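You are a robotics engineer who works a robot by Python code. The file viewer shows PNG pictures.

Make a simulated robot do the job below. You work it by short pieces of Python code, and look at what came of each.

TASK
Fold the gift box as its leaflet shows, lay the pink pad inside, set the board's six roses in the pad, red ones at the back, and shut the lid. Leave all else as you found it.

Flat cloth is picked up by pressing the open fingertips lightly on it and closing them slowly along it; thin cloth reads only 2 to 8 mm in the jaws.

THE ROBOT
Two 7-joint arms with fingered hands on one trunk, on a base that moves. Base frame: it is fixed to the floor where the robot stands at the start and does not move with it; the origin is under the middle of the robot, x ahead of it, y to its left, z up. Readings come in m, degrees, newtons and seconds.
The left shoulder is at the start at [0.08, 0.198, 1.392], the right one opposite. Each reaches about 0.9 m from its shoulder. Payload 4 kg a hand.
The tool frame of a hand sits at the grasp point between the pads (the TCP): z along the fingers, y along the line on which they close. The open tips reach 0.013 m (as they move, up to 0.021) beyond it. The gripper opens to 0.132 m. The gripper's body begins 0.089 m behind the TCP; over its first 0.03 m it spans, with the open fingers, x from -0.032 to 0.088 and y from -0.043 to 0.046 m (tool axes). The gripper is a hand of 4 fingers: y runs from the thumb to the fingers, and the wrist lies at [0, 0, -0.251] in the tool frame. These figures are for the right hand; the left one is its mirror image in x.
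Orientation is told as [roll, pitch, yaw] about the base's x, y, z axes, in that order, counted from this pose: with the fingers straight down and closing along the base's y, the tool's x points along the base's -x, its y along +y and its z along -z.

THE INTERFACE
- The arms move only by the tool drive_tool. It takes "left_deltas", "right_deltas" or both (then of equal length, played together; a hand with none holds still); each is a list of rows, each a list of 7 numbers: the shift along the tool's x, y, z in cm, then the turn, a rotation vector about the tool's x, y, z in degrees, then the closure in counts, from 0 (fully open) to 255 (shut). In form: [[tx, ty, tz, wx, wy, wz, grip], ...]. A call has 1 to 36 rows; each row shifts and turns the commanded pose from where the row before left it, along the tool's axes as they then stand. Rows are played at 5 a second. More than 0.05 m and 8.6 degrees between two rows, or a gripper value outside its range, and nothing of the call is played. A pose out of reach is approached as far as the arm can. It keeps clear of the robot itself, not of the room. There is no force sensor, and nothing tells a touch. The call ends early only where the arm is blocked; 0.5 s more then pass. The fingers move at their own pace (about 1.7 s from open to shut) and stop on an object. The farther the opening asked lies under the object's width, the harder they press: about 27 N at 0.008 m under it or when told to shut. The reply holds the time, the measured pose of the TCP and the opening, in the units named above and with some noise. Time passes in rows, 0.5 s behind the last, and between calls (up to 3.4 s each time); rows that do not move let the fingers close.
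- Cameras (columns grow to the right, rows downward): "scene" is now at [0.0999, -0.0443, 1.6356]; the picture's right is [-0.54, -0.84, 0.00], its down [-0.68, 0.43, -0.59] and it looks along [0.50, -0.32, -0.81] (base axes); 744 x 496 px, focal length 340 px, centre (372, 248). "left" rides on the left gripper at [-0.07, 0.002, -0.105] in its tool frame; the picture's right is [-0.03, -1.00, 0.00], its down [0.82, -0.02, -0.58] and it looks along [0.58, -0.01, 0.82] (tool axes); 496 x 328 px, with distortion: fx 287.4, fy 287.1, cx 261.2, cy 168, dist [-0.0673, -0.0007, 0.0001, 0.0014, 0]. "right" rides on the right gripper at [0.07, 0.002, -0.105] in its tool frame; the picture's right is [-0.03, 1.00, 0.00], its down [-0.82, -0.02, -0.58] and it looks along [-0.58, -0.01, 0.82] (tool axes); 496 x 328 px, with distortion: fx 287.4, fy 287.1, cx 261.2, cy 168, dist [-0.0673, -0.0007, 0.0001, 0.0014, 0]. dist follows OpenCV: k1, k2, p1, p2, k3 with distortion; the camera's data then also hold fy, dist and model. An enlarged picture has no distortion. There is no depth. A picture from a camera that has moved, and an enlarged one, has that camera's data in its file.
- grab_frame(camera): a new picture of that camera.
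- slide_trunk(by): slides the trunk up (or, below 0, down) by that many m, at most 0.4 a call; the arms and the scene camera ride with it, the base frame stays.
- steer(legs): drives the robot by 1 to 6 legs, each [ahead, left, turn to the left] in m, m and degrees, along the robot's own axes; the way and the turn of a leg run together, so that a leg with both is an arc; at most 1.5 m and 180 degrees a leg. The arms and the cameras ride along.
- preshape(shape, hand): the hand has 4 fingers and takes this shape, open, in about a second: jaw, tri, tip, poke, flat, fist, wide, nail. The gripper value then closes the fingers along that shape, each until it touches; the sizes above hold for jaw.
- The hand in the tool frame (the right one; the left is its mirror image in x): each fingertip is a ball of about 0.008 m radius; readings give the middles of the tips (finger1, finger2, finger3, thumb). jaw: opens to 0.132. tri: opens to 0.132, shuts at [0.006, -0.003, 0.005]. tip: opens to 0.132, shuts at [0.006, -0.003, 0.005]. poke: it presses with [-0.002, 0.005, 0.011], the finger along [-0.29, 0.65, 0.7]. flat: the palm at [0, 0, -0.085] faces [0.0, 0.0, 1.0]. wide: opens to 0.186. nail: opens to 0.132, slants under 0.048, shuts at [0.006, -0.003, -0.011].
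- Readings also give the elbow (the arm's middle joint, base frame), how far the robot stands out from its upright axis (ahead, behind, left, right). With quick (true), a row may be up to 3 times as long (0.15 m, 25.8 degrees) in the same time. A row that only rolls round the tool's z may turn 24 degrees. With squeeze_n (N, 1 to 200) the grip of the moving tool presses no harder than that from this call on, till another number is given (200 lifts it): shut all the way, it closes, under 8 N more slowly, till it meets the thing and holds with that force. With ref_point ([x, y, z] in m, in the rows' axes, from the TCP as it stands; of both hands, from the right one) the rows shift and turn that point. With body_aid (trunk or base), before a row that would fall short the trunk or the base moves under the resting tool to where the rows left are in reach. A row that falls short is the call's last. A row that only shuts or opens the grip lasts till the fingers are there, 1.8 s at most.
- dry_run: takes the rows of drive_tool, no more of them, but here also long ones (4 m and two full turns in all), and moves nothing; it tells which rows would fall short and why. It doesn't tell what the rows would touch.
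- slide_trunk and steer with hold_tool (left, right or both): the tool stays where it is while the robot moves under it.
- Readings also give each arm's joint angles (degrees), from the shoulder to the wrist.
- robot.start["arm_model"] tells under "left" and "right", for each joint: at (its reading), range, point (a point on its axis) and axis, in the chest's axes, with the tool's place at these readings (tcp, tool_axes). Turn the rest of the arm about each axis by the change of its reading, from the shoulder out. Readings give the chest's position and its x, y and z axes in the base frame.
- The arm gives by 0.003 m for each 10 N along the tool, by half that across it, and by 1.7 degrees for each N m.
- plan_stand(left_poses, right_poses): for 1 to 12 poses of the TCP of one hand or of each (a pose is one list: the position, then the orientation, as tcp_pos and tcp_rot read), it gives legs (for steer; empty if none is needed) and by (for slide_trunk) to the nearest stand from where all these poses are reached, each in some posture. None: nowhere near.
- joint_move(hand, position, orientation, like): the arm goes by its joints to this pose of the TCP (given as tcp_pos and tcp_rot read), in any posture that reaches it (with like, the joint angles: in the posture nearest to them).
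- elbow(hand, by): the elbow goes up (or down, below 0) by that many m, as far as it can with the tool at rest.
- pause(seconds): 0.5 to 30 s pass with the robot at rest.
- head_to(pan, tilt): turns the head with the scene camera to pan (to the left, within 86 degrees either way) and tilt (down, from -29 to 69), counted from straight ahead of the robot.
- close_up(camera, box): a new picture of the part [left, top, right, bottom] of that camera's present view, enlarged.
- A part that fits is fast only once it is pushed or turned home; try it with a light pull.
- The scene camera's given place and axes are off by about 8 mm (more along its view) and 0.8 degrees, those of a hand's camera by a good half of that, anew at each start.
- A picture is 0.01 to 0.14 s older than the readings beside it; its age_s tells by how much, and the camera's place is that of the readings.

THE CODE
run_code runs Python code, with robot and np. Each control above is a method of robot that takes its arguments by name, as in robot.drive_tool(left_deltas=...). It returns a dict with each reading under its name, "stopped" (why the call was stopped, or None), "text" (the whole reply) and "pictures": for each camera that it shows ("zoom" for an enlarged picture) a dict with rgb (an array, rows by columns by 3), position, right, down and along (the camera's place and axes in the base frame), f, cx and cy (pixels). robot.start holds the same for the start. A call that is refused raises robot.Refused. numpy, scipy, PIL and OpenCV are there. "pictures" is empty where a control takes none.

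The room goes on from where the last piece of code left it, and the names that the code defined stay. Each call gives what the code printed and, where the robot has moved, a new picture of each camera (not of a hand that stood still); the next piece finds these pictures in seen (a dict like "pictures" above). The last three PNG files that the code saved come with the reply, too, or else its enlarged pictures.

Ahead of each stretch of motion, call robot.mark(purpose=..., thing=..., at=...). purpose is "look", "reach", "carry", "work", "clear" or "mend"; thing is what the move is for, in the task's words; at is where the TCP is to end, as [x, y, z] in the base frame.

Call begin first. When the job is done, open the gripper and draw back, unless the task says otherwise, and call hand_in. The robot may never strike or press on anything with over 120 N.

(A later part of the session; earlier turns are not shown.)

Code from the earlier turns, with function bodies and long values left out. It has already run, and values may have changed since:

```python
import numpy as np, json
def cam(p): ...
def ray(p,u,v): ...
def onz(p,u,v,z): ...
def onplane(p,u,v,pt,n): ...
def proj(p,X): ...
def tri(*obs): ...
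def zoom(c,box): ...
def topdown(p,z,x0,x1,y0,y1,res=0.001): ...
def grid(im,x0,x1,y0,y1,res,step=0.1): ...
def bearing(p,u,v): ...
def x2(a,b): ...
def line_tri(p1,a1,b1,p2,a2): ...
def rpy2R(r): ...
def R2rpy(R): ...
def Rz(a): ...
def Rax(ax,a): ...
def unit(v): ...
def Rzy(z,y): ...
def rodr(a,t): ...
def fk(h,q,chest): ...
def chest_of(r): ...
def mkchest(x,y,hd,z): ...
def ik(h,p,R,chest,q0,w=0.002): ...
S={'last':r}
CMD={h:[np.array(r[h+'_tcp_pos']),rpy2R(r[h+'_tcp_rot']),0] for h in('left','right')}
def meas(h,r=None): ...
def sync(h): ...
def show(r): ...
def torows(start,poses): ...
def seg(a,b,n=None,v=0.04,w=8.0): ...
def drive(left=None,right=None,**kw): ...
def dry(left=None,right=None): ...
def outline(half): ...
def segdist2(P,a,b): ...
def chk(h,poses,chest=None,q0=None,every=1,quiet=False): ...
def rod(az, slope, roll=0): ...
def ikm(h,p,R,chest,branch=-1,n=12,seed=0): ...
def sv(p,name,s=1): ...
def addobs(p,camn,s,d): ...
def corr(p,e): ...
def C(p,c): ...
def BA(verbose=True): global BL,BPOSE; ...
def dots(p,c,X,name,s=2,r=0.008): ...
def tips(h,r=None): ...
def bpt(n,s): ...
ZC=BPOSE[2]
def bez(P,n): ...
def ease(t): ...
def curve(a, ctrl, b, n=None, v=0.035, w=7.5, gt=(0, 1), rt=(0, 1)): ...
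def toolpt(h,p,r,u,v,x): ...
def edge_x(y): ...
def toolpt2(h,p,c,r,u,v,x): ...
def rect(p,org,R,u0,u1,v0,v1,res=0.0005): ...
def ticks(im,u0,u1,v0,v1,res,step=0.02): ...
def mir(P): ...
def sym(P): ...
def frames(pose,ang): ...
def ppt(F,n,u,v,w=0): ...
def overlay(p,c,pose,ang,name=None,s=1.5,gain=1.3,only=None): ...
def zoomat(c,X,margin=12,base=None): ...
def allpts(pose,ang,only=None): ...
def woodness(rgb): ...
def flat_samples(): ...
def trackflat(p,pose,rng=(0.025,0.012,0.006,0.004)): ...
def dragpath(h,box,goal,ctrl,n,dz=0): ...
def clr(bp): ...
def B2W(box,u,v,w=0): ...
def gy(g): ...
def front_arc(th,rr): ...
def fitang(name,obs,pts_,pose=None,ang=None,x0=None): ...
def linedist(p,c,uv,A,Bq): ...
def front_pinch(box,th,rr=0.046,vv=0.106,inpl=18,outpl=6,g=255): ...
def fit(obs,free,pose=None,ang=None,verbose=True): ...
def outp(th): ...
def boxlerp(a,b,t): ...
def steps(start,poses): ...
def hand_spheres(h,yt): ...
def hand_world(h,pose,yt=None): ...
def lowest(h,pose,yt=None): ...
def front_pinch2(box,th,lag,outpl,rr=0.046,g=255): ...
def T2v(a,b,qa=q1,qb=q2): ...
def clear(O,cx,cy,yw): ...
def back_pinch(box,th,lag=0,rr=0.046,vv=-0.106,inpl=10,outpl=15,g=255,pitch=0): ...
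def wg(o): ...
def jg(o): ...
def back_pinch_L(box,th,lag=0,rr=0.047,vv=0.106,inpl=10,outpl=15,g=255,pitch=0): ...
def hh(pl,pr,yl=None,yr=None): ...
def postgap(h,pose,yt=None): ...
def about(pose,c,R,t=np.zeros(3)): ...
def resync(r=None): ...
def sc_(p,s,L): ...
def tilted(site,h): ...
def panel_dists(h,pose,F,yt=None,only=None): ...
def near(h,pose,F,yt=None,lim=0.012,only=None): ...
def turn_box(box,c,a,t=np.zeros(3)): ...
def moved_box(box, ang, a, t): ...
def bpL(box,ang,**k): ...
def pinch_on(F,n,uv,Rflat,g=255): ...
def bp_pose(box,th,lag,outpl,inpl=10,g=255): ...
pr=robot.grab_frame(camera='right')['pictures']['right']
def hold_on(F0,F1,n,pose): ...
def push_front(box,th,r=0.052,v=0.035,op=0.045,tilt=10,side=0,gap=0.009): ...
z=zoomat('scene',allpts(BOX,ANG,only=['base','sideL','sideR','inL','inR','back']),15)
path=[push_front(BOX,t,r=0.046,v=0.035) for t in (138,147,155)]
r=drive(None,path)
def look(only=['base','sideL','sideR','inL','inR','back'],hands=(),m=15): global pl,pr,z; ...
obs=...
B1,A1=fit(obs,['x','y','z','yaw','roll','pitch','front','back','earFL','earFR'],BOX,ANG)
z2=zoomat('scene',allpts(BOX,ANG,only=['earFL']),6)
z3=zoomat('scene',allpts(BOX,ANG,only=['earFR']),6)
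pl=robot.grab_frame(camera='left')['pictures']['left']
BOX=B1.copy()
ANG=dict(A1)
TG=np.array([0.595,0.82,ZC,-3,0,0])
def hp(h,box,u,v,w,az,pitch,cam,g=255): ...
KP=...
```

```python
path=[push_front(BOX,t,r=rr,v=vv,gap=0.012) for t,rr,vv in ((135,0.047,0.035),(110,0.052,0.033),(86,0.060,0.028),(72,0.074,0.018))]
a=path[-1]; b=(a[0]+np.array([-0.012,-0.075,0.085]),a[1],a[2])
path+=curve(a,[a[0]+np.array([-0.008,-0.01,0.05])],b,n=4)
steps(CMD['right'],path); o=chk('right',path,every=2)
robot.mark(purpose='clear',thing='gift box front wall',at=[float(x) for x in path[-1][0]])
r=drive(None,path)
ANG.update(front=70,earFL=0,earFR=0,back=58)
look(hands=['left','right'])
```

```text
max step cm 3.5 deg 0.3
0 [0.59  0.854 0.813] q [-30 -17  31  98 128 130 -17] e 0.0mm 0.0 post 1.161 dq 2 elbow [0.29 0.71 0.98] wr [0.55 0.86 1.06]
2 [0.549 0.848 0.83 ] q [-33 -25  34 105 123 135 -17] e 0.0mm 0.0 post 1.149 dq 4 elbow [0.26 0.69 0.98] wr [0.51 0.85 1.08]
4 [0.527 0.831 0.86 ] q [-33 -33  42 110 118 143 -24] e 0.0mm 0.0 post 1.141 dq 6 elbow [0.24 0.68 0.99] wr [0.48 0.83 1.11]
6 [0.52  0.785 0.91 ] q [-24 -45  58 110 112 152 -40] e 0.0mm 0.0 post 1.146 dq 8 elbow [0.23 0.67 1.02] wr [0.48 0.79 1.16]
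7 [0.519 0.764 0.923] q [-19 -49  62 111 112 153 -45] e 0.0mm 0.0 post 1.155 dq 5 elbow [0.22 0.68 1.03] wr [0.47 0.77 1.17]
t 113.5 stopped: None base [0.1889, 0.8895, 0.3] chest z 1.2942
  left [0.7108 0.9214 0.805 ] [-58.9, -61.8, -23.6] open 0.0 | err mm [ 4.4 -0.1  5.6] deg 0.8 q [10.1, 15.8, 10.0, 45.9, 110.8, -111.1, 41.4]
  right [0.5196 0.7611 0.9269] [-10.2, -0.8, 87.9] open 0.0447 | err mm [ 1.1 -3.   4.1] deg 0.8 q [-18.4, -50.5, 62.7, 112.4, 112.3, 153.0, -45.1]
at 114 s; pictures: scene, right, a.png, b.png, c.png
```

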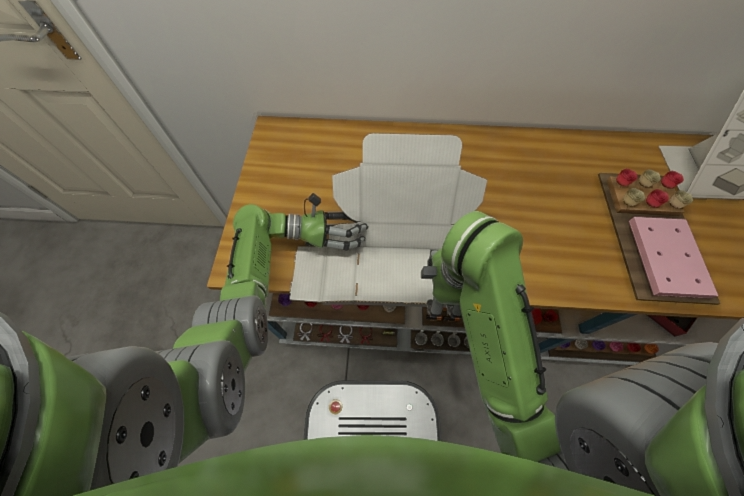

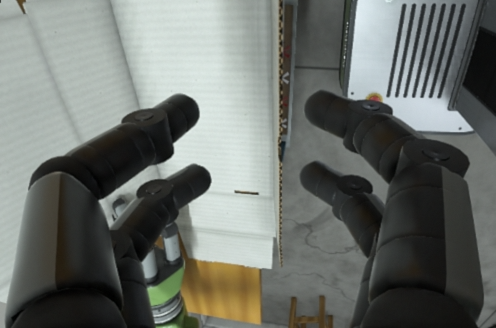

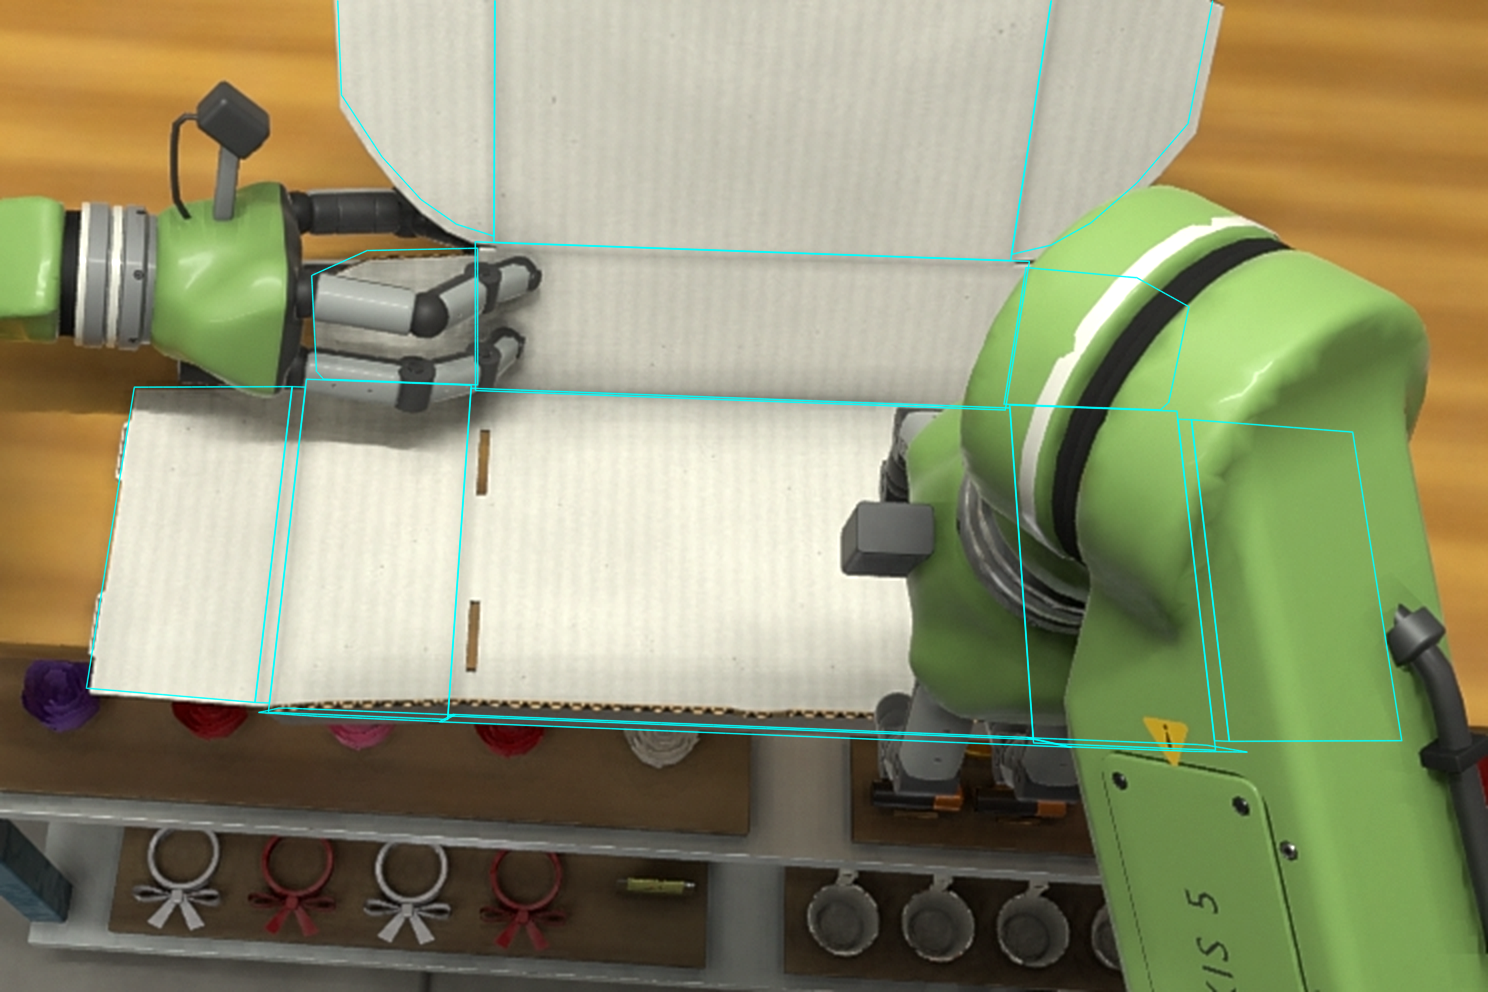

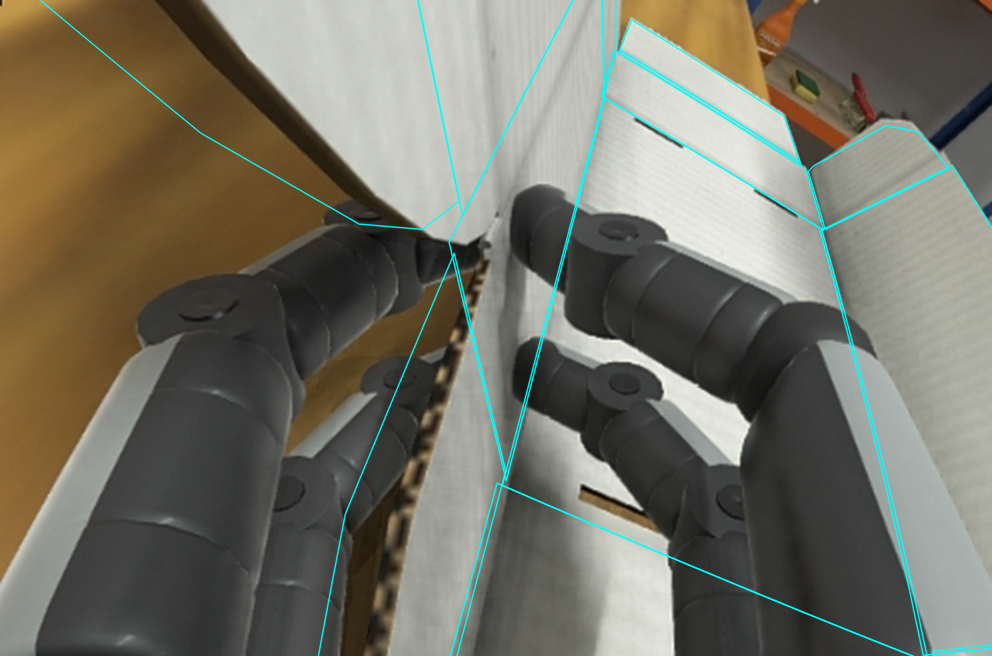

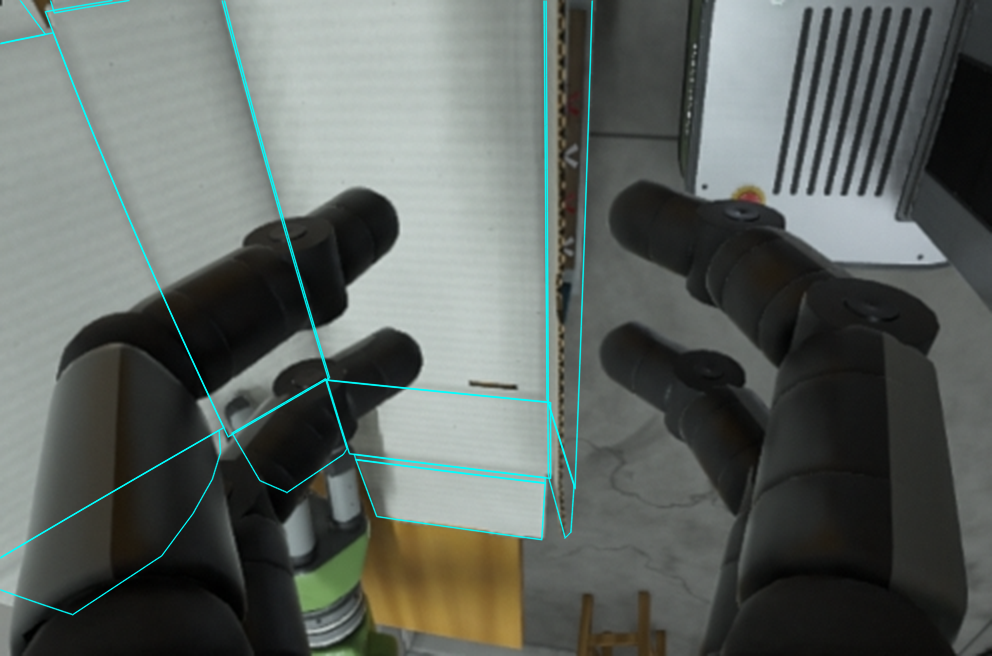

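```python
obs=sc_(z,2,[((135,388),'inL',(0.0703,0.2705)),((89,691),'inL',(-0.0703,0.2705)),
 ((500,704),'front',(-0.149,0.118),(-0.149,-0.118)),((850,715),'front',(-0.149,0.118),(-0.149,-0.118)),((360,705),'earFL',(-0.144,0.1645),(-0.147,0.117)),
 ((483,462),'base',(0.0405,0.114)),((473,636),'base',(-0.0405,0.114)),((1222,6),'wingR',(0.2695,-0.173)),((1196,132),'wingR',(0.215,-0.173))])
obs+=[(pr,'right',(563/2,40/2),'front',(-0.149,0.118),(-0.149,-0.118)),(pr,'right',(562/2,400/2),'front',(-0.149,0.118),(-0.149,-0.118)),(pl,'left',(632/2,18/2),'inR',(0.0703,-0.2705)),(pl,'left',(787/2,114/2),'inR',(-0.0703,-0.2705)),(pl,'left',(877/2,120/2),'earFR',(-0.131,-0.189))]
B1,A1=fit(obs,['x','y','z','yaw','roll','pitch','front','back','earFL','earFR'],BOX,ANG)
BOX=B1.copy(); BOX[4:]=0; BOX[2]=ZC; ANG=dict(A1)
ch=chest_of(S['last']); q0=np.array(S['last']['right_joint angles'])
for tgt in [hp('right',TG,-0.04,.30,.10,10,35,0),hp('right',TG,-0.02,.27,.10,0,45,0)]:
    qs=ikm('right',tgt[0],tgt[1],ch,-1,n=6); q1=qs[0]; print(np.round(q1),tgt[0])
    for s in np.linspace(0,1,9):
        p,R,P=fk('right',q0+(q1-q0)*s,ch); print('  ',np.round(p,3),near('right',(p,R,190),frames(BOX,ANG),lim=0.08))
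```

```text
{'x': np.float64(611.2), 'y': np.float64(817.6), 'z': np.float64(761.6), 'yaw': np.float64(-1.9), 'roll': np.float64(-0.4), 'pitch': np.float64(-0.6), 'front': np.float64(77.8), 'back': np.float64(62.1), 'earFL': np.float64(-4.3), 'earFR': np.float64(0.5)} res mm [ 0.6  1.   0.6  0.2  0.5 -0.3  0.  -0.5 -0.3 -1.2 -0.2  0.5 -0.1 -0.4 -0.1 -0.6  0.5  0.3 -0.3 -1.4  2.2  0.8 -2.3]
[  59.   -9.   82.    3.  106. -156.   25.] [0.5394 0.5225 0.8619]
   [0.517 0.761 0.928] {}
   [0.632 0.62  0.948] {}
   [0.723 0.518 1.019] {}
   [0.795 0.478 1.089] {}
   [0.845 0.487 1.116] {}
   [0.856 0.519 1.084] {}
   [0.809 0.545 1.01 ] {}
   [0.698 0.549 0.926] {}
   [0.539 0.523 0.862] {}
[  49.  -15.   88.    8.   94. -150.   21.] [0.5609 0.5514 0.8619]
   [0.517 0.761 0.928] {}
   [0.631 0.624 0.956] {}
   [0.722 0.531 1.037] {}
   [0.795 0.505 1.116] {}
   [0.848 0.532 1.145] {}
   [0.866 0.578 1.107] {}
   [0.825 0.607 1.019] {'tuck': (67, (18, -26, -3)), 'wingR': (57, (-18, -42, -46))}
   [0.717 0.6   0.924] {'wingR': (40, (18, 23, 4))}
   [0.561 0.551 0.862] {'earFR': (79, (18, -23, 4)), 'inR': (76, (-18, -23, 4))}
at 114 s; pictures: none, as the robot has not moved
```

```python
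F=frames(BOX,ANG)
print((tips('left')-F['back'][1])@F['back'][0])
pm,Rm=meas('left')
print('tcp in back',F['back'][0].T@(pm-F['back'][1]),'\n',F['back'][0].T@Rm)
def bp2(box,th,lag,outpl,inpl=10,rr=0.050,vv=0.107,g=255,dw=0):
    F_=frames(box,{'back':th}); R=frames(box,{'back':th+lag})['back'][0]@rod(-90-inpl,outpl,-90)
    return (ppt(F_,'back',0.076+rr,vv,-0.001+dw),R,g)
for th in(120,130,140):
  for lag in (0,9):
    for op in(-10,-17,-24,-30):
        p=bp2(TG,th,lag,op); F_=frames(TG,{'back':th,'front':78,'earBL':-8 if th>135 else 0})
        print(th,lag,op,near('left',p,F_,lim=0.006,only=['base','sideL','inL','earBL','wingL','lid','earFL','front']))
```

```text
[[ 0.1419  0.1017 -0.0056]
 [ 0.1062  0.1072 -0.0065]
 [ 0.1057  0.105   0.005 ]
 [ 0.1422  0.0986  0.0064]]
tcp in back [0.1244 0.1071 0.0019] 
 [[-0.9843  0.0594 -0.166 ]
 [ 0.1747  0.2009 -0.9639]
 [-0.0239 -0.9778 -0.2082]]
120 0 -10 {'lid': (0, (-18, -10, -3)), 'earBL': (-2, (18, -10, -3)), 'wingL': (2, (-18, -10, -3))}
120 0 -17 {'lid': (-1, (-18, -10, -3)), 'earBL': (-3, (18, -10, -3)), 'wingL': (1, (-18, -10, -3))}
120 0 -24 {'lid': (-2, (-18, -10, -3)), 'earBL': (-9, (18, -33, -75)), 'wingL': (0, (-18, -10, -3))}
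120 0 -30 {'lid': (-2, (-18, -10, -3)), 'earBL': (-10, (18, -34, -60)), 'wingL': (0, (-18, -10, -3))}
120 9 -10 {'lid': (-2, (-18, 10, -3)), 'earBL': (-4, (18, -10, -3)), 'wingL': (1, (-18, 10, -3))}
120 9 -17 {'lid': (-2, (-18, 10, -3)), 'earBL': (-5, (18, -10, -3)), 'wingL': (2, (-18, 10, -3))}
120 9 -24 {'lid': (-2, (-18, 10, -3)), 'earBL': (-9, (18, -33, -75)), 'wingL': (2, (-18, 10, -3))}
120 9 -30 {'lid': (-2, (-18, 10, -3)), 'earBL': (-10, (18, -34, -60)), 'wingL': (3, (-18, -10, -3))}
130 0 -10 {'lid': (0, (-18, -10, -3)), 'earBL': (-2, (18, -10, -3)), 'sideL': (1, (18, -34, -46)), 'wingL': (2, (-18, -10, -3))}
130 0 -17 {'lid': (-1, (-18, -10, -3)), 'earBL': (-3, (18, -10, -3)), 'sideL': (6, (18, -34, -46)), 'wingL': (1, (-18, -10, -3))}
130 0 -24 {'lid': (-2, (-18, -10, -3)), 'earBL': (-9, (18, -33, -75)), 'wingL': (0, (-18, -10, -3))}
130 0 -30 {'lid': (-2, (-18, -10, -3)), 'earBL': (-10, (18, -34, -60)), 'wingL': (0, (-18, -10, -3))}
130 9 -10 {'lid': (-2, (-18, 10, -3)), 'earBL': (-4, (18, -10, -3)), 'sideL': (-1, (18, -34, -46)), 'wingL': (1, (-18, 10, -3))}
130 9 -17 {'lid': (-2, (-18, 10, -3)), 'earBL': (-5, (18, -10, -3)), 'sideL': (4, (18, -34, -46)), 'wingL': (2, (-18, 10, -3))}
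130 9 -24 {'lid': (-2, (-18, 10, -3)), 'earBL': (-9, (18, -33, -75)), 'wingL': (2, (-18, 10, -3))}
130 9 -30 {'lid': (-2, (-18, 10, -3)), 'earBL': (-10, (18, -34, -60)), 'wingL': (3, (-18, -10, -3))}
140 0 -10 {'base': (1, (18, -14, -10)), 'lid': (0, (-18, -10, -3)), 'earBL': (-2, (18, -10, -3)), 'sideL': (-7, (18, -34, -46)), 'inL': (5, (20, -31, -102)), 'wingL': (2, (-18, -10, -3))}
140 0 -17 {'base': (3, (18, -14, -10)), 'lid': (-1, (-18, -10, -3)), 'earBL': (-3, (18, -10, -3)), 'sideL': (-2, (18, -34, -46)), 'wingL': (1, (-18, -10, -3))}
140 0 -24 {'base': (4, (18, -10, -3)), 'lid': (-2, (-18, -10, -3)), 'earBL': (-3, (18, -10, -3)), 'sideL': (4, (18, -34, -46)), 'wingL': (0, (-18, -10, -3))}
140 0 -30 {'base': (5, (18, -10, -3)), 'lid': (-2, (-18, -10, -3)), 'earBL': (-8, (18, -33, -75)), 'sideL': (5, (18, -10, -3)), 'wingL': (0, (-18, -10, -3))}
140 9 -10 {'base': (2, (18, -14, -10)), 'lid': (-2, (-18, 10, -3)), 'earBL': (-4, (18, -10, -3)), 'sideL': (-8, (18, -34, -46)), 'inL': (4, (20, -31, -102)), 'wingL': (1, (-18, 10, -3))}
140 9 -17 {'base': (4, (18, -14, -10)), 'lid': (-2, (-18, 10, -3)), 'earBL': (-5, (18, -10, -3)), 'sideL': (-2, (18, -34, -46)), 'wingL': (2, (-18, 10, -3))}
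140 9 -24 {'base': (5, (18, -10, -3)), 'lid': (-2, (-18, 10, -3)), 'earBL': (-6, (18, -10, -3)), 'sideL': (3, (18, -34, -46)), 'wingL': (2, (-18, 10, -3))}
140 9 -30 {'base': (6, (18, -10, -3)), 'lid': (-2, (-18, 10, -3)), 'earBL': (-8, (18, -33, -75)), 'wingL': (3, (-18, -10, -3))}
at 114 s; pictures: none, as the robot has not moved
```

```python
robot.mark(purpose='reach',thing='gift box right end',at=[0.55,0.53,0.86])
r=robot.steer(legs=[[0,-0.075,0]],hold_tool='left')
S['last']=r; sync('right'); show(r)
ch=chest_of(r); q0=np.array(r['right_joint angles'])
tgt=hp('right',TG,-0.03,.29,.09,5,35,0)
q1,ep,er=ik('right',tgt[0],tgt[1],ch,[42,-14,55,40,105,-145,22]); print(np.round(q1),ep,er,tgt[0],R2rpy(tgt[1]))
for s in np.linspace(0,1,9):
    p,R,P=fk('right',q0+(q1-q0)*s,ch); print('  ',np.round(p,3),near('right',(p,R,190),frames(BOX,ANG),lim=0.1))
```

```text
t 115.8 stopped: None base [0.1913, 0.8142, 0.5] chest z 1.294
  left [0.7105 0.9226 0.8043] [-58.9, -61.7, -23.6] open 0.0 | err mm [4.1 1.1 4.9] deg 0.9 q [19.5, 21.6, 8.4, 38.7, 113.3, -122.5, 42.4]
  right [0.5194 0.6868 0.9261] [-10.2, -0.7, 87.9] open 0.0447 | err mm [0. 0. 0.] deg 0.0 q [-18.5, -50.5, 62.7, 112.3, 112.3, 152.9, -45.0]
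[  50.  -25.   81.   26.  113. -159.   36.] 8.239547426560701e-06 0.0006245367529477498 [0.5499 0.532  0.8519] [  0.  55. -98.]
   [0.518 0.689 0.927] {'front': (80, (-18, 23, 4)), 'earFR': (82, (-18, 23, 4))}
   [0.628 0.556 0.952] {}
   [0.717 0.47  1.027] {}
   [0.783 0.448 1.102] {}
   [0.824 0.48  1.136] {}
   [0.827 0.533 1.111] {}
   [0.781 0.574 1.035] {'wingR': (84, (-18, -26, -3))}
   [0.683 0.577 0.939] {'wingR': (86, (-18, 23, 4))}
   [0.55  0.532 0.852] {'earFR': (88, (18, -23, 4)), 'inR': (67, (-18, -23, 4))}
at 116 s; pictures: scene, right
```

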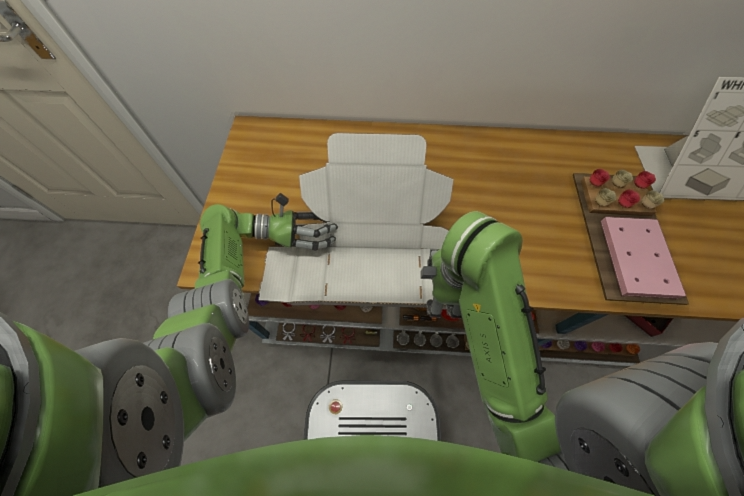

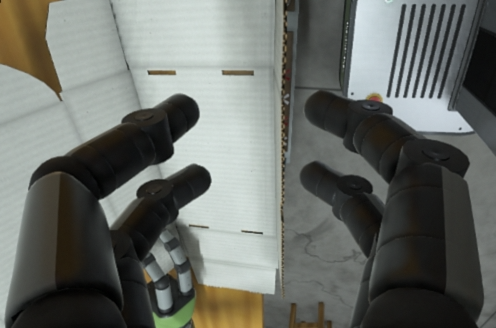

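```python
tgt=hp('right',TG,-0.02,.275,.085,12,30,0)
q1,ep,er=ik('right',tgt[0],tgt[1],ch,[42,-14,50,40,108,-145,22]); print(np.round(q1),ep,er,tgt[0],R2rpy(tgt[1]))
mind=[]
for s in np.linspace(0,1,17):
    p,R,P=fk('right',q0+(q1-q0)*s,ch); d=panel_dists('right',(p,R,190),frames(BOX,ANG)); mind.append(int(min(v[0] for v in d.values())*1000))
print(mind)
if min(mind)>40 and ep<0.001:
    robot.mark(purpose='reach',thing='gift box right ears',at=[float(x) for x in tgt[0]])
    r=robot.joint_move(hand='right',position=[float(x) for x in tgt[0]],orientation=[float(x) for x in R2rpy(tgt[1])],like=[float(x) for x in q1])
    S['last']=r; CMD['right'][0]=tgt[0].copy(); CMD['right'][1]=tgt[1].copy(); show(r)
    look(hands=['right'])
```

```text
[  51.  -27.   72.   36.  116. -154.   38.] 7.256551557839692e-06 0.0004074001302775292 [0.5606 0.5464 0.8469] [   0.   60. -105.]
[80, 87, 125, 136, 161, 173, 180, 183, 181, 174, 156, 126, 90, 67, 85, 101, 58]
t 122.2 stopped: None base [0.1913, 0.8144, 0.5] chest z 1.2963
  left [0.7106 0.9226 0.8043] [-59.5, -61.2, -22.9] open 0.0 | err mm [4.2 1.1 4.9] deg 1.5 q [19.6, 25.3, 0.0, 44.1, 113.8, -123.1, 43.7]
  right [0.5593 0.5447 0.8458] [0.0, 59.9, -105.1] open 0.0447 | err mm [-1.3 -1.7 -1.1] deg 0.1 q [51.2, -27.5, 73.6, 34.6, 115.0, -152.9, 36.2]
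at 122 s; pictures: scene, right, a.png, c.png
```

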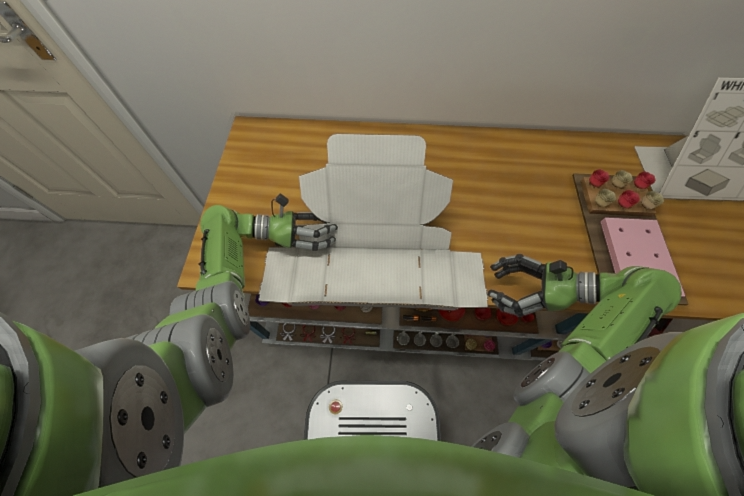

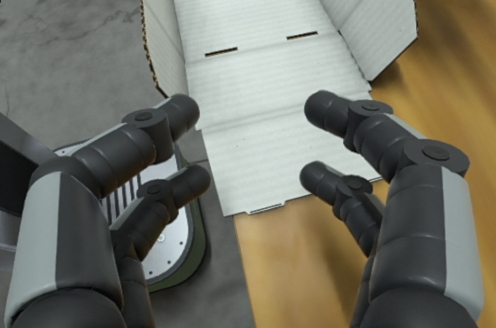

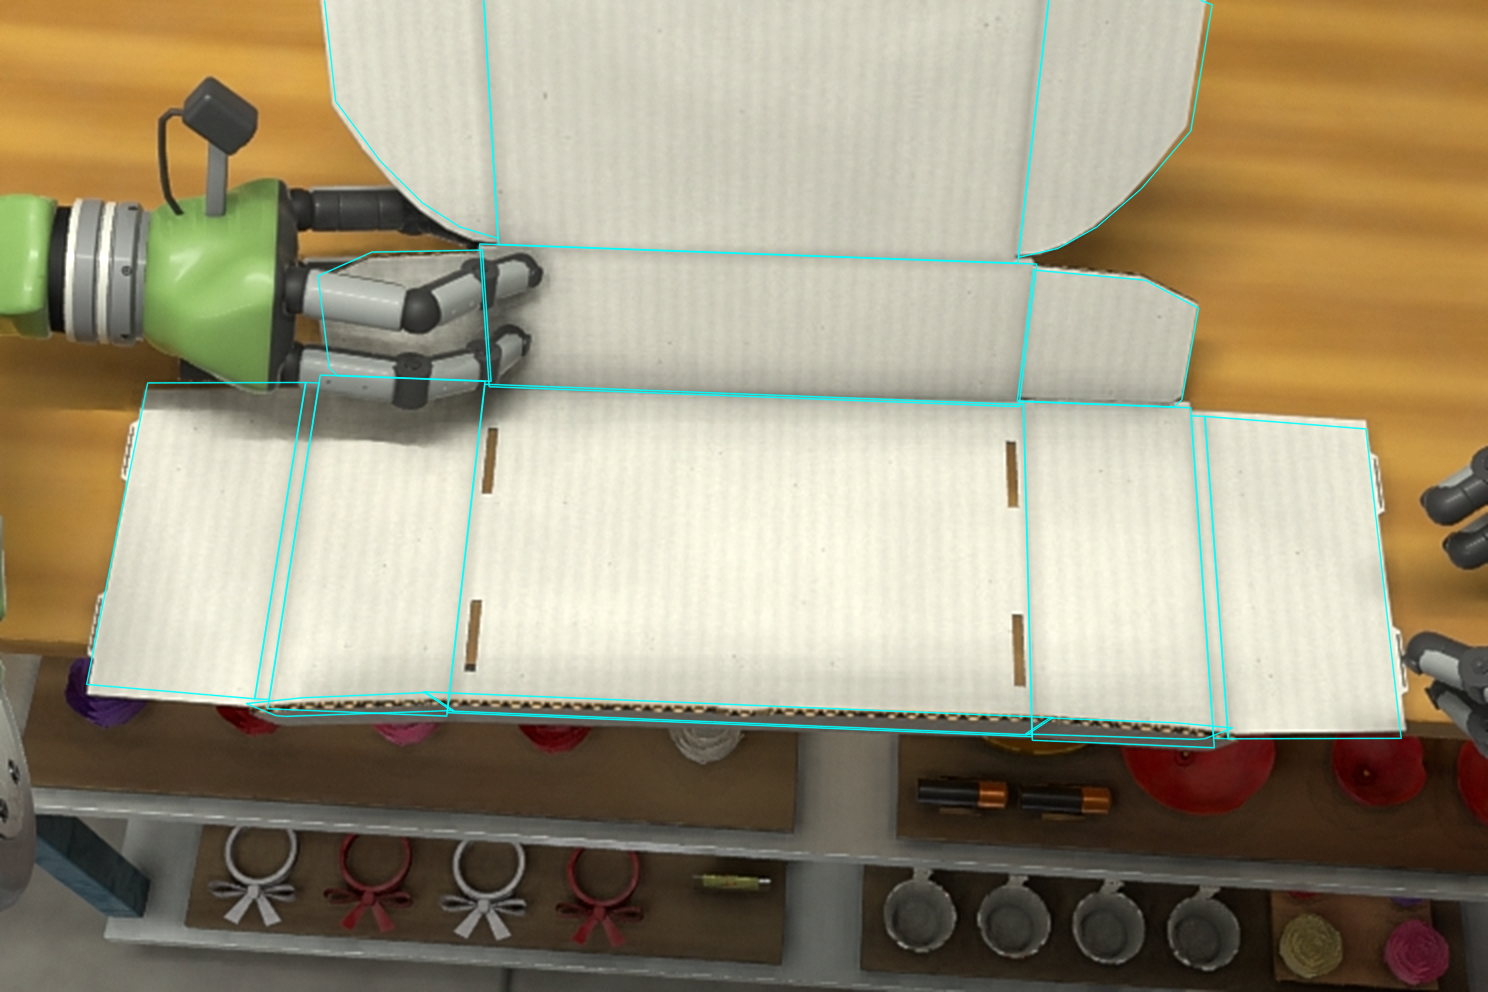

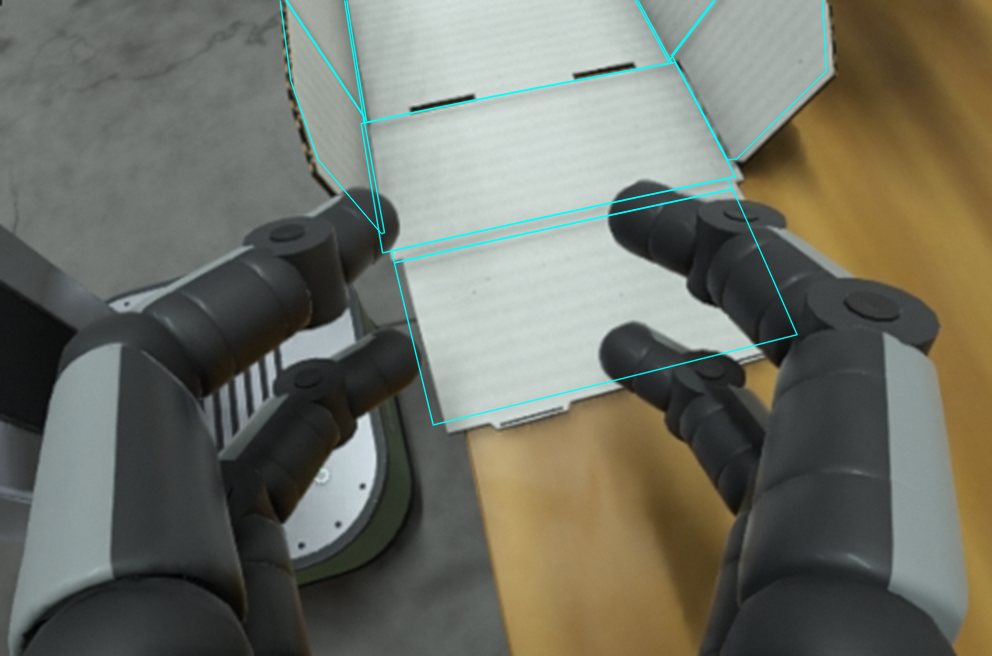

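```python
sv(zoom('right',[225,180,315,240]),'a.png',2)
sv(zoom('right',[180,20,270,80]),'b.png',2)
sv(zoom('right',[170,90,300,176]),'c.png',2)
```

```text
at 122 s; pictures: a.png, b.png, c.png
```

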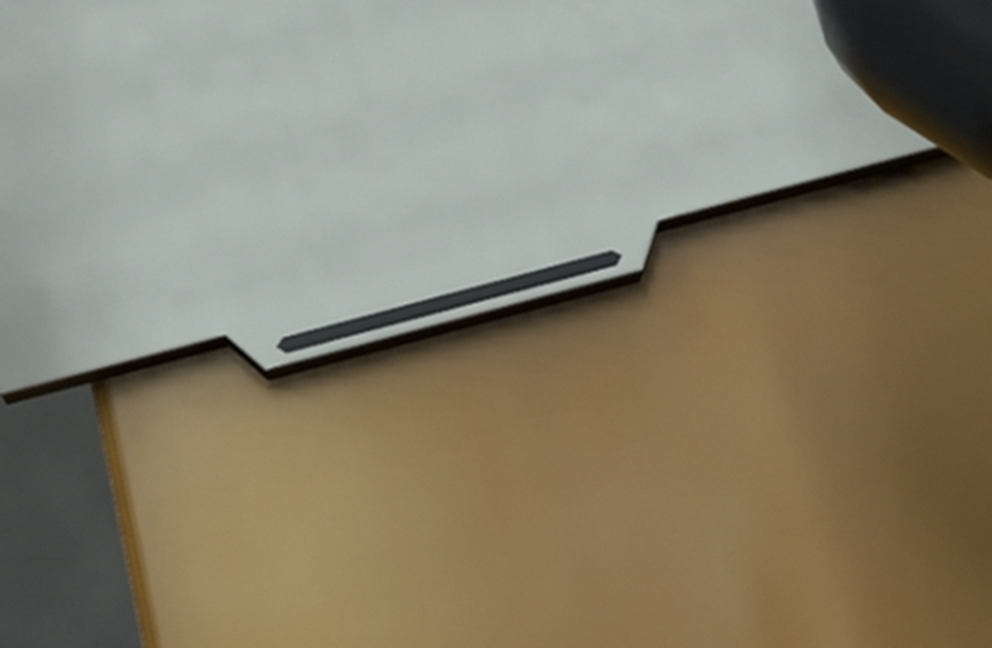

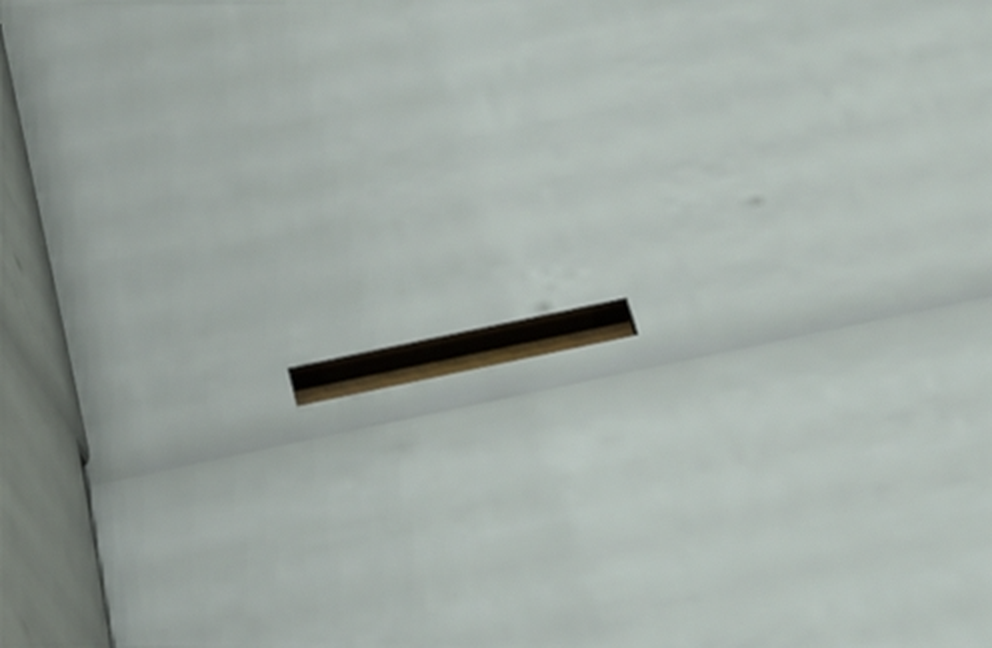

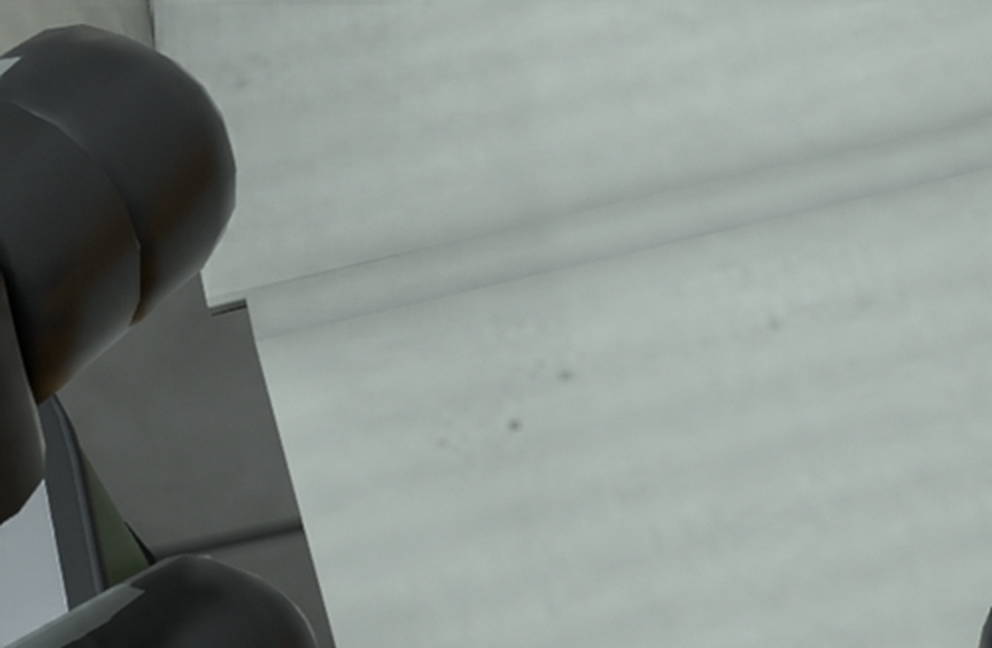

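```python
sync('left')
TG=np.array([0.597,0.818,ZC,-2.2,0,0])
keys=[(62,2,12),(68,8,3),(78,9,0),(102,9,0),(113,9,-3),(123,9,-12),(133,9,-19)]
def interp_keys(keys,n):
    K=np.array(keys,float); d=np.r_[0,np.cumsum(np.linalg.norm(np.diff(np.c_[K[:,0]+K[:,1],K[:,2]],axis=0),axis=1))]
    return [np.array([np.interp(s*d[-1],d,K[:,j]) for j in range(K.shape[1])]) for s in np.arange(1,n+1)/n]
path=[];info=[]
for th,lag,op in interp_keys(keys,13):
    s=np.clip((th-62)/50,0,1); b=BOX+(TG-BOX)*s
    path.append(bp2(b,th,lag,op,rr=0.0484,dw=0.001)); info.append((b,th))
steps(CMD['left'],path); o=chk('left',path,every=3)
for p,(b,th) in zip(path,info):
    F_=frames(b,{'back':th,'front':78})
    print(round(th),lowest('left',p)[0],near('left',p,F_,lim=0.008,only=['base','sideL','inL','earFL','front']),near('right',CMD['right'],F_,lim=0.05))
dry(path)
```

```text
max step cm 0.8 deg 7.0
0 [0.71  0.921 0.805] q [  19   31   -4   37  115 -124   34] e 0.0mm 0.0 post 1.453 dq 9 elbow [0.46 1.08 1.02] wr [0.7  1.17 0.86]
3 [0.695 0.922 0.809] q [  19   37   -7   31  117 -130   16] e 0.0mm 0.0 post 1.450 dq 4 elbow [0.47 1.09 1.03] wr [0.71 1.17 0.85]
6 [0.672 0.922 0.809] q [  21   23   -3   48  122 -133    5] e 0.0mm 0.0 post 1.445 dq 5 elbow [0.42 1.07 1.  ] wr [0.67 1.17 0.85]
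9 [0.654 0.923 0.804] q [  21   21   -3   53  122 -137   -9] e 0.0mm 0.0 post 1.442 dq 3 elbow [0.4  1.07 0.99] wr [0.66 1.17 0.86]
12 [0.643 0.923 0.796] q [  19   18   -1   60  116 -140  -18] e 0.0mm 0.0 post 1.440 dq 3 elbow [0.4  1.06 0.99] wr [0.67 1.16 0.89]
65 0.0124 {} {}
67 0.0143 {} {}
73 0.0165 {} {}
79 0.0185 {} {}
85 0.0189 {} {}
92 0.018 {} {}
99 0.0144 {} {}
105 0.0102 {} {}
112 0.0064 {'sideL': (6, (18, -34, -46))} {}
117 0.0047 {'sideL': (5, (18, -34, -46))} {}
122 0.0039 {'sideL': (4, (18, -34, -46))} {}
127 0.003 {'base': (8, (18, -14, -10)), 'sideL': (3, (18, -34, -46))} {}
133 0.0021 {'base': (6, (18, -10, -3)), 'sideL': (2, (18, -34, -46))} {}
every row is in reach
left fingertips at the last pose, as now bent (base frame): [[0.632, 0.915, 0.809], [0.66, 0.919, 0.787], [0.653, 0.924, 0.779], [0.624, 0.919, 0.801]]
at 122 s; pictures: scene
```

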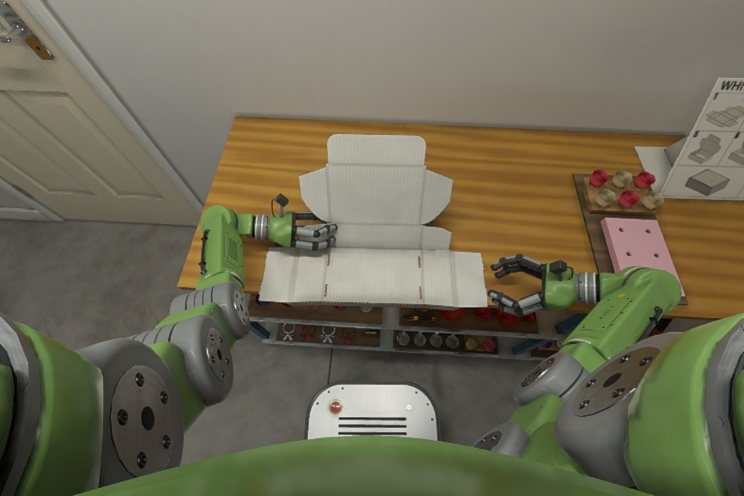

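```python
robot.mark(purpose='work',thing='gift box back wall',at=[float(x) for x in path[-1][0]])
r=drive(path)
BOX=TG.copy(); ANG.update(back=133,earFR=-3)
look(only=None,hands=['left','right'])
print(r['left_fingertips'])
```

```text
t 125.3 stopped: None base [0.1913, 0.8143, 0.5] chest z 1.2957
  left [0.645  0.9227 0.7981] [63.2, -37.7, -169.4] open 0.0 | err mm [ 1.7 -0.6  2.5] deg 0.4 q [19.3, 16.7, 1.6, 59.5, 116.9, -140.6, -16.6]
  right [0.5595 0.5449 0.847 ] [0.1, 59.9, -105.0] open 0.0447 | err mm [-1.1 -1.5  0.1] deg 0.1 q [51.1, -27.7, 73.6, 34.9, 114.8, -152.7, 36.1]
[[-0.0176, 0.0062, 0.0027], [0.0182, 0.0046, 0.004], [0.0176, -0.0077, 0.0067], [-0.019, -0.0067, 0.0051]]
at 125 s; pictures: scene, left, a.png, b.png, c.png
```

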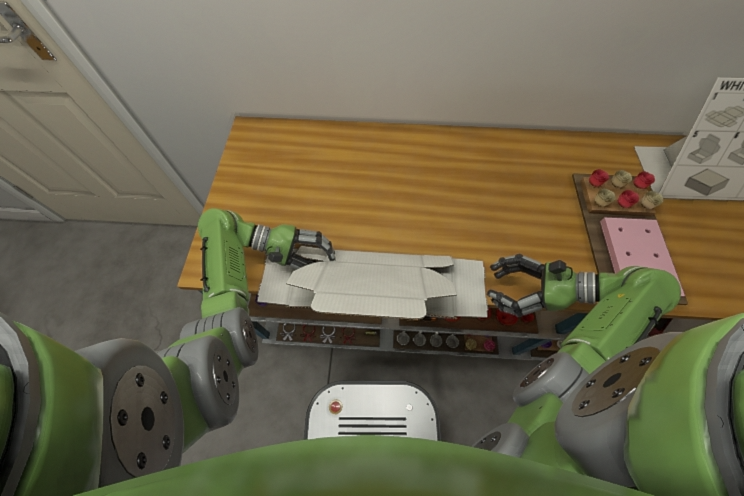

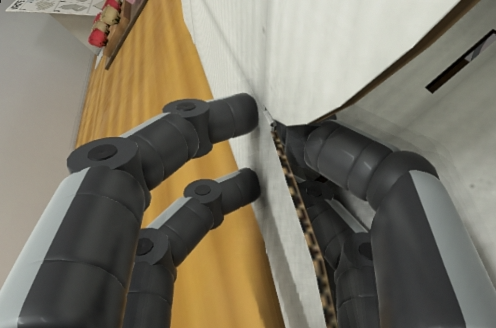

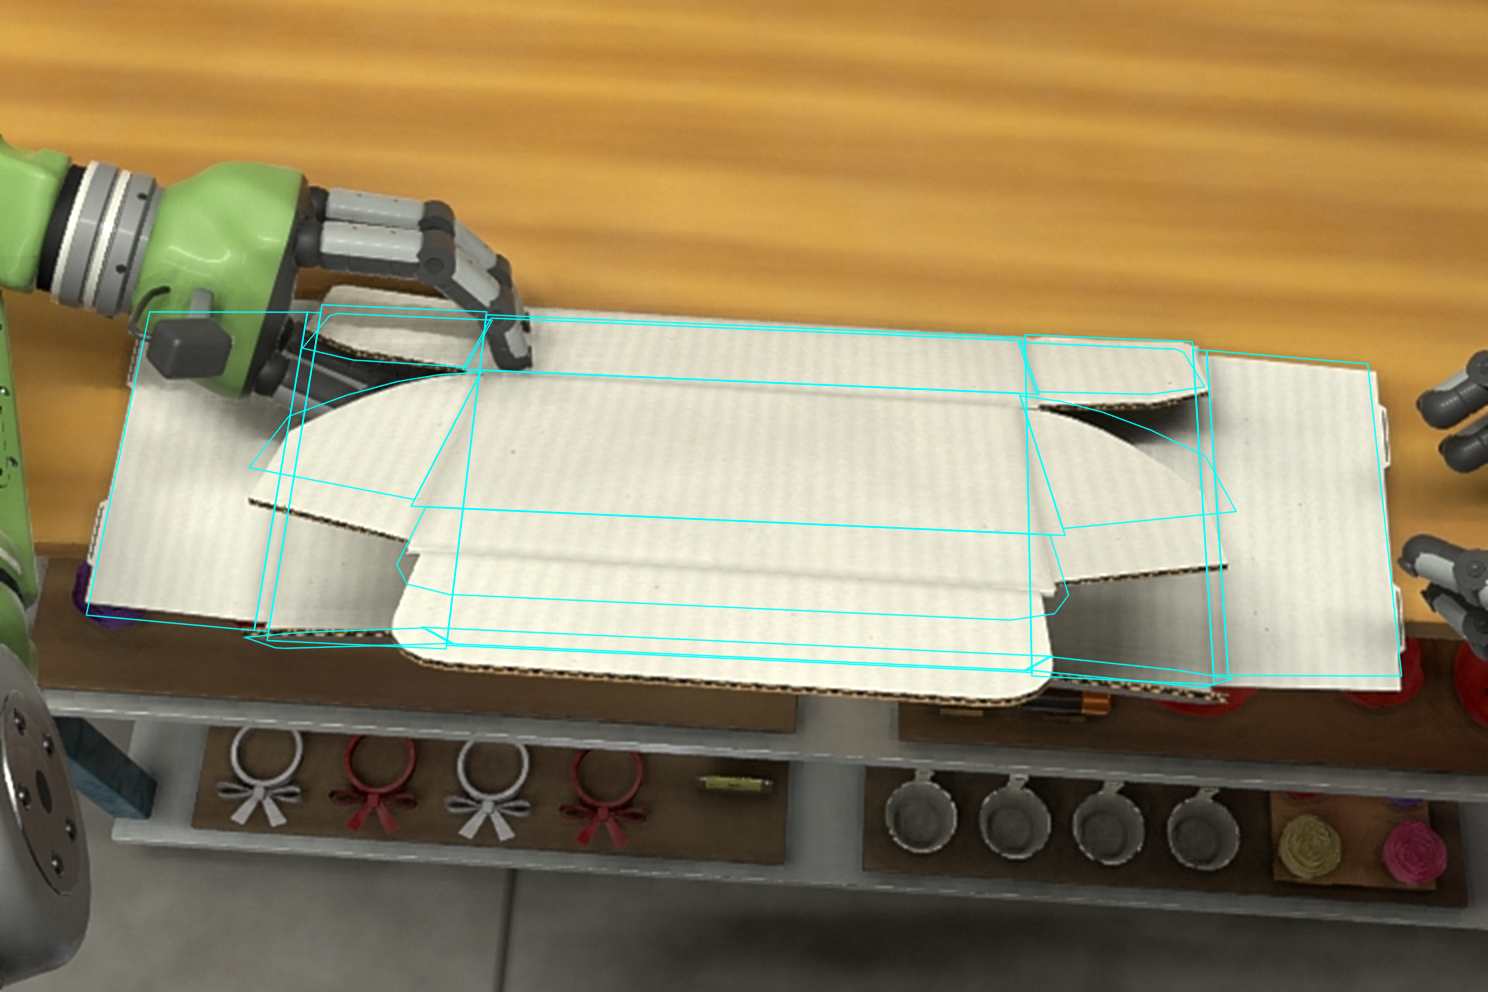

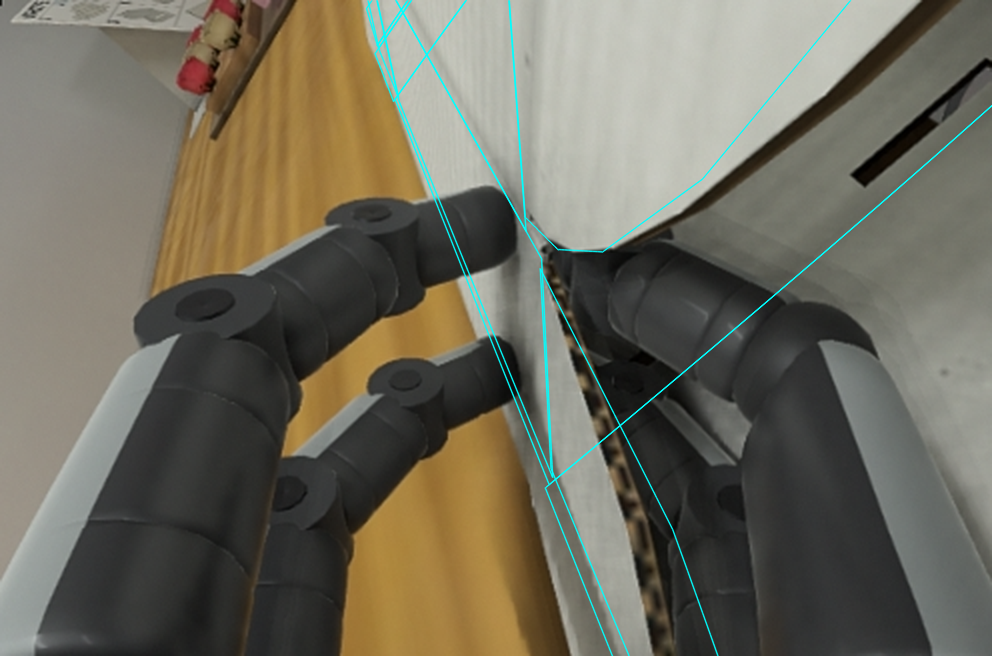

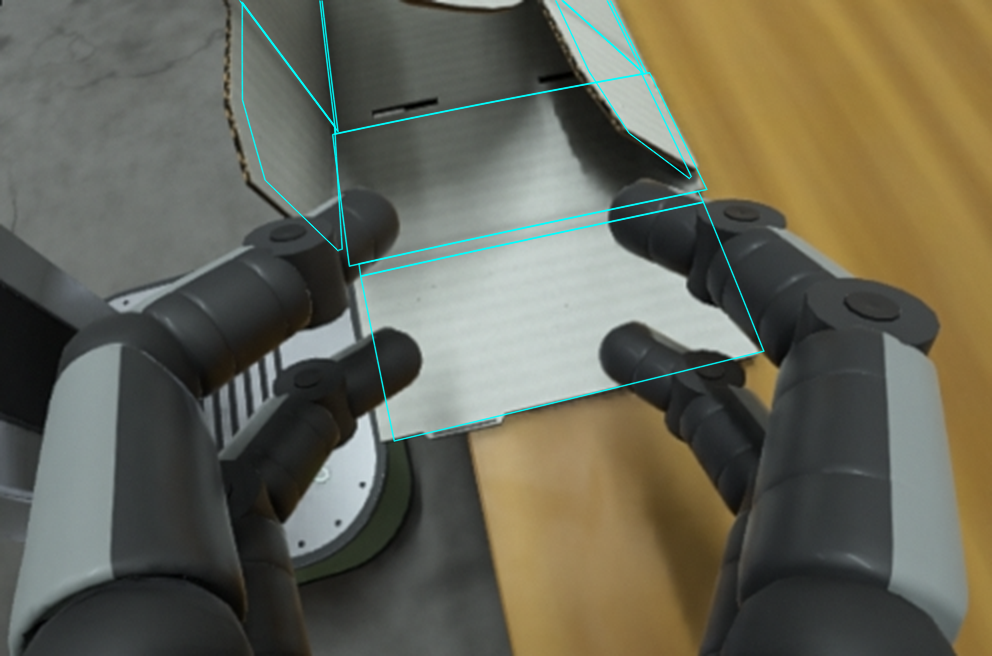

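```python
obs=sc_(z,2,[((87,601),'inL',(-0.0703,0.2705)),((1376,372),'inR',(0.0703,-0.2705)),((1399,689),'inR',(-0.0703,-0.2705)),
 ((249,500),'wingL',(0.2695,0.173)),((1227,566),'wingR',(0.2695,-0.173)),((1055,594),'lid',(0.298,-0.11)),((407,551),'lid',(0.298,0.11)),
 ((700,677),'tuck',(0.366,0.085),(0.366,-0.085)),((1208,393),'earBR',(0.131,-0.189)),((310,334),'earBL',(0.131,0.189)),((1227,701),'earFR',(-0.131,-0.189)),
 ((700,381),'back',(0.15,0.11),(0.15,-0.11)),((950,399),'back',(0.15,0.11),(0.15,-0.11)),((700,316),'back',(0.076,0.11),(0.076,-0.11))])
obs+=[(pr,'right',(384/2,441/2),'inR',(-0.0703,-0.2705)),(pr,'right',(628/2,130/2),'earBR',(0.131,-0.189)),(pr,'right',(247/2,182/2),'earFR',(-0.131,-0.189)),(pr,'right',(405/2,107/2),'base',(-0.0405,-0.114))]
B1,A1=fit(obs,['x','y','z','yaw','roll','pitch','back','lid','earBL','earBR','front'],BOX,ANG)
overlay(z,'scene',B1,A1,'a.png',2)
```

```text
{'x': np.float64(598.5), 'y': np.float64(817.6), 'z': np.float64(763.0), 'yaw': np.float64(-3.5), 'roll': np.float64(-0.1), 'pitch': np.float64(-1.1), 'back': np.float64(136.4), 'lid': np.float64(1.9), 'earBL': np.float64(-2.4), 'earBR': np.float64(-2.7), 'front': np.float64(74.8)} res mm [ 1.2 -0.6 -0.7 -0.1 -0.1 -0.6  0.3 -0.7  0.4 -1.2  0.  -0.4  0.3 -0.4 -1.8  0.5 -1.2 -1.3 -0.7  0.3 -0.7 -1.  -0.1 -0.9 -0.9  0.  -1.3  0.7 -0.8  0.4  0.8  1.1]
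at 125 s; pictures: a.png
```

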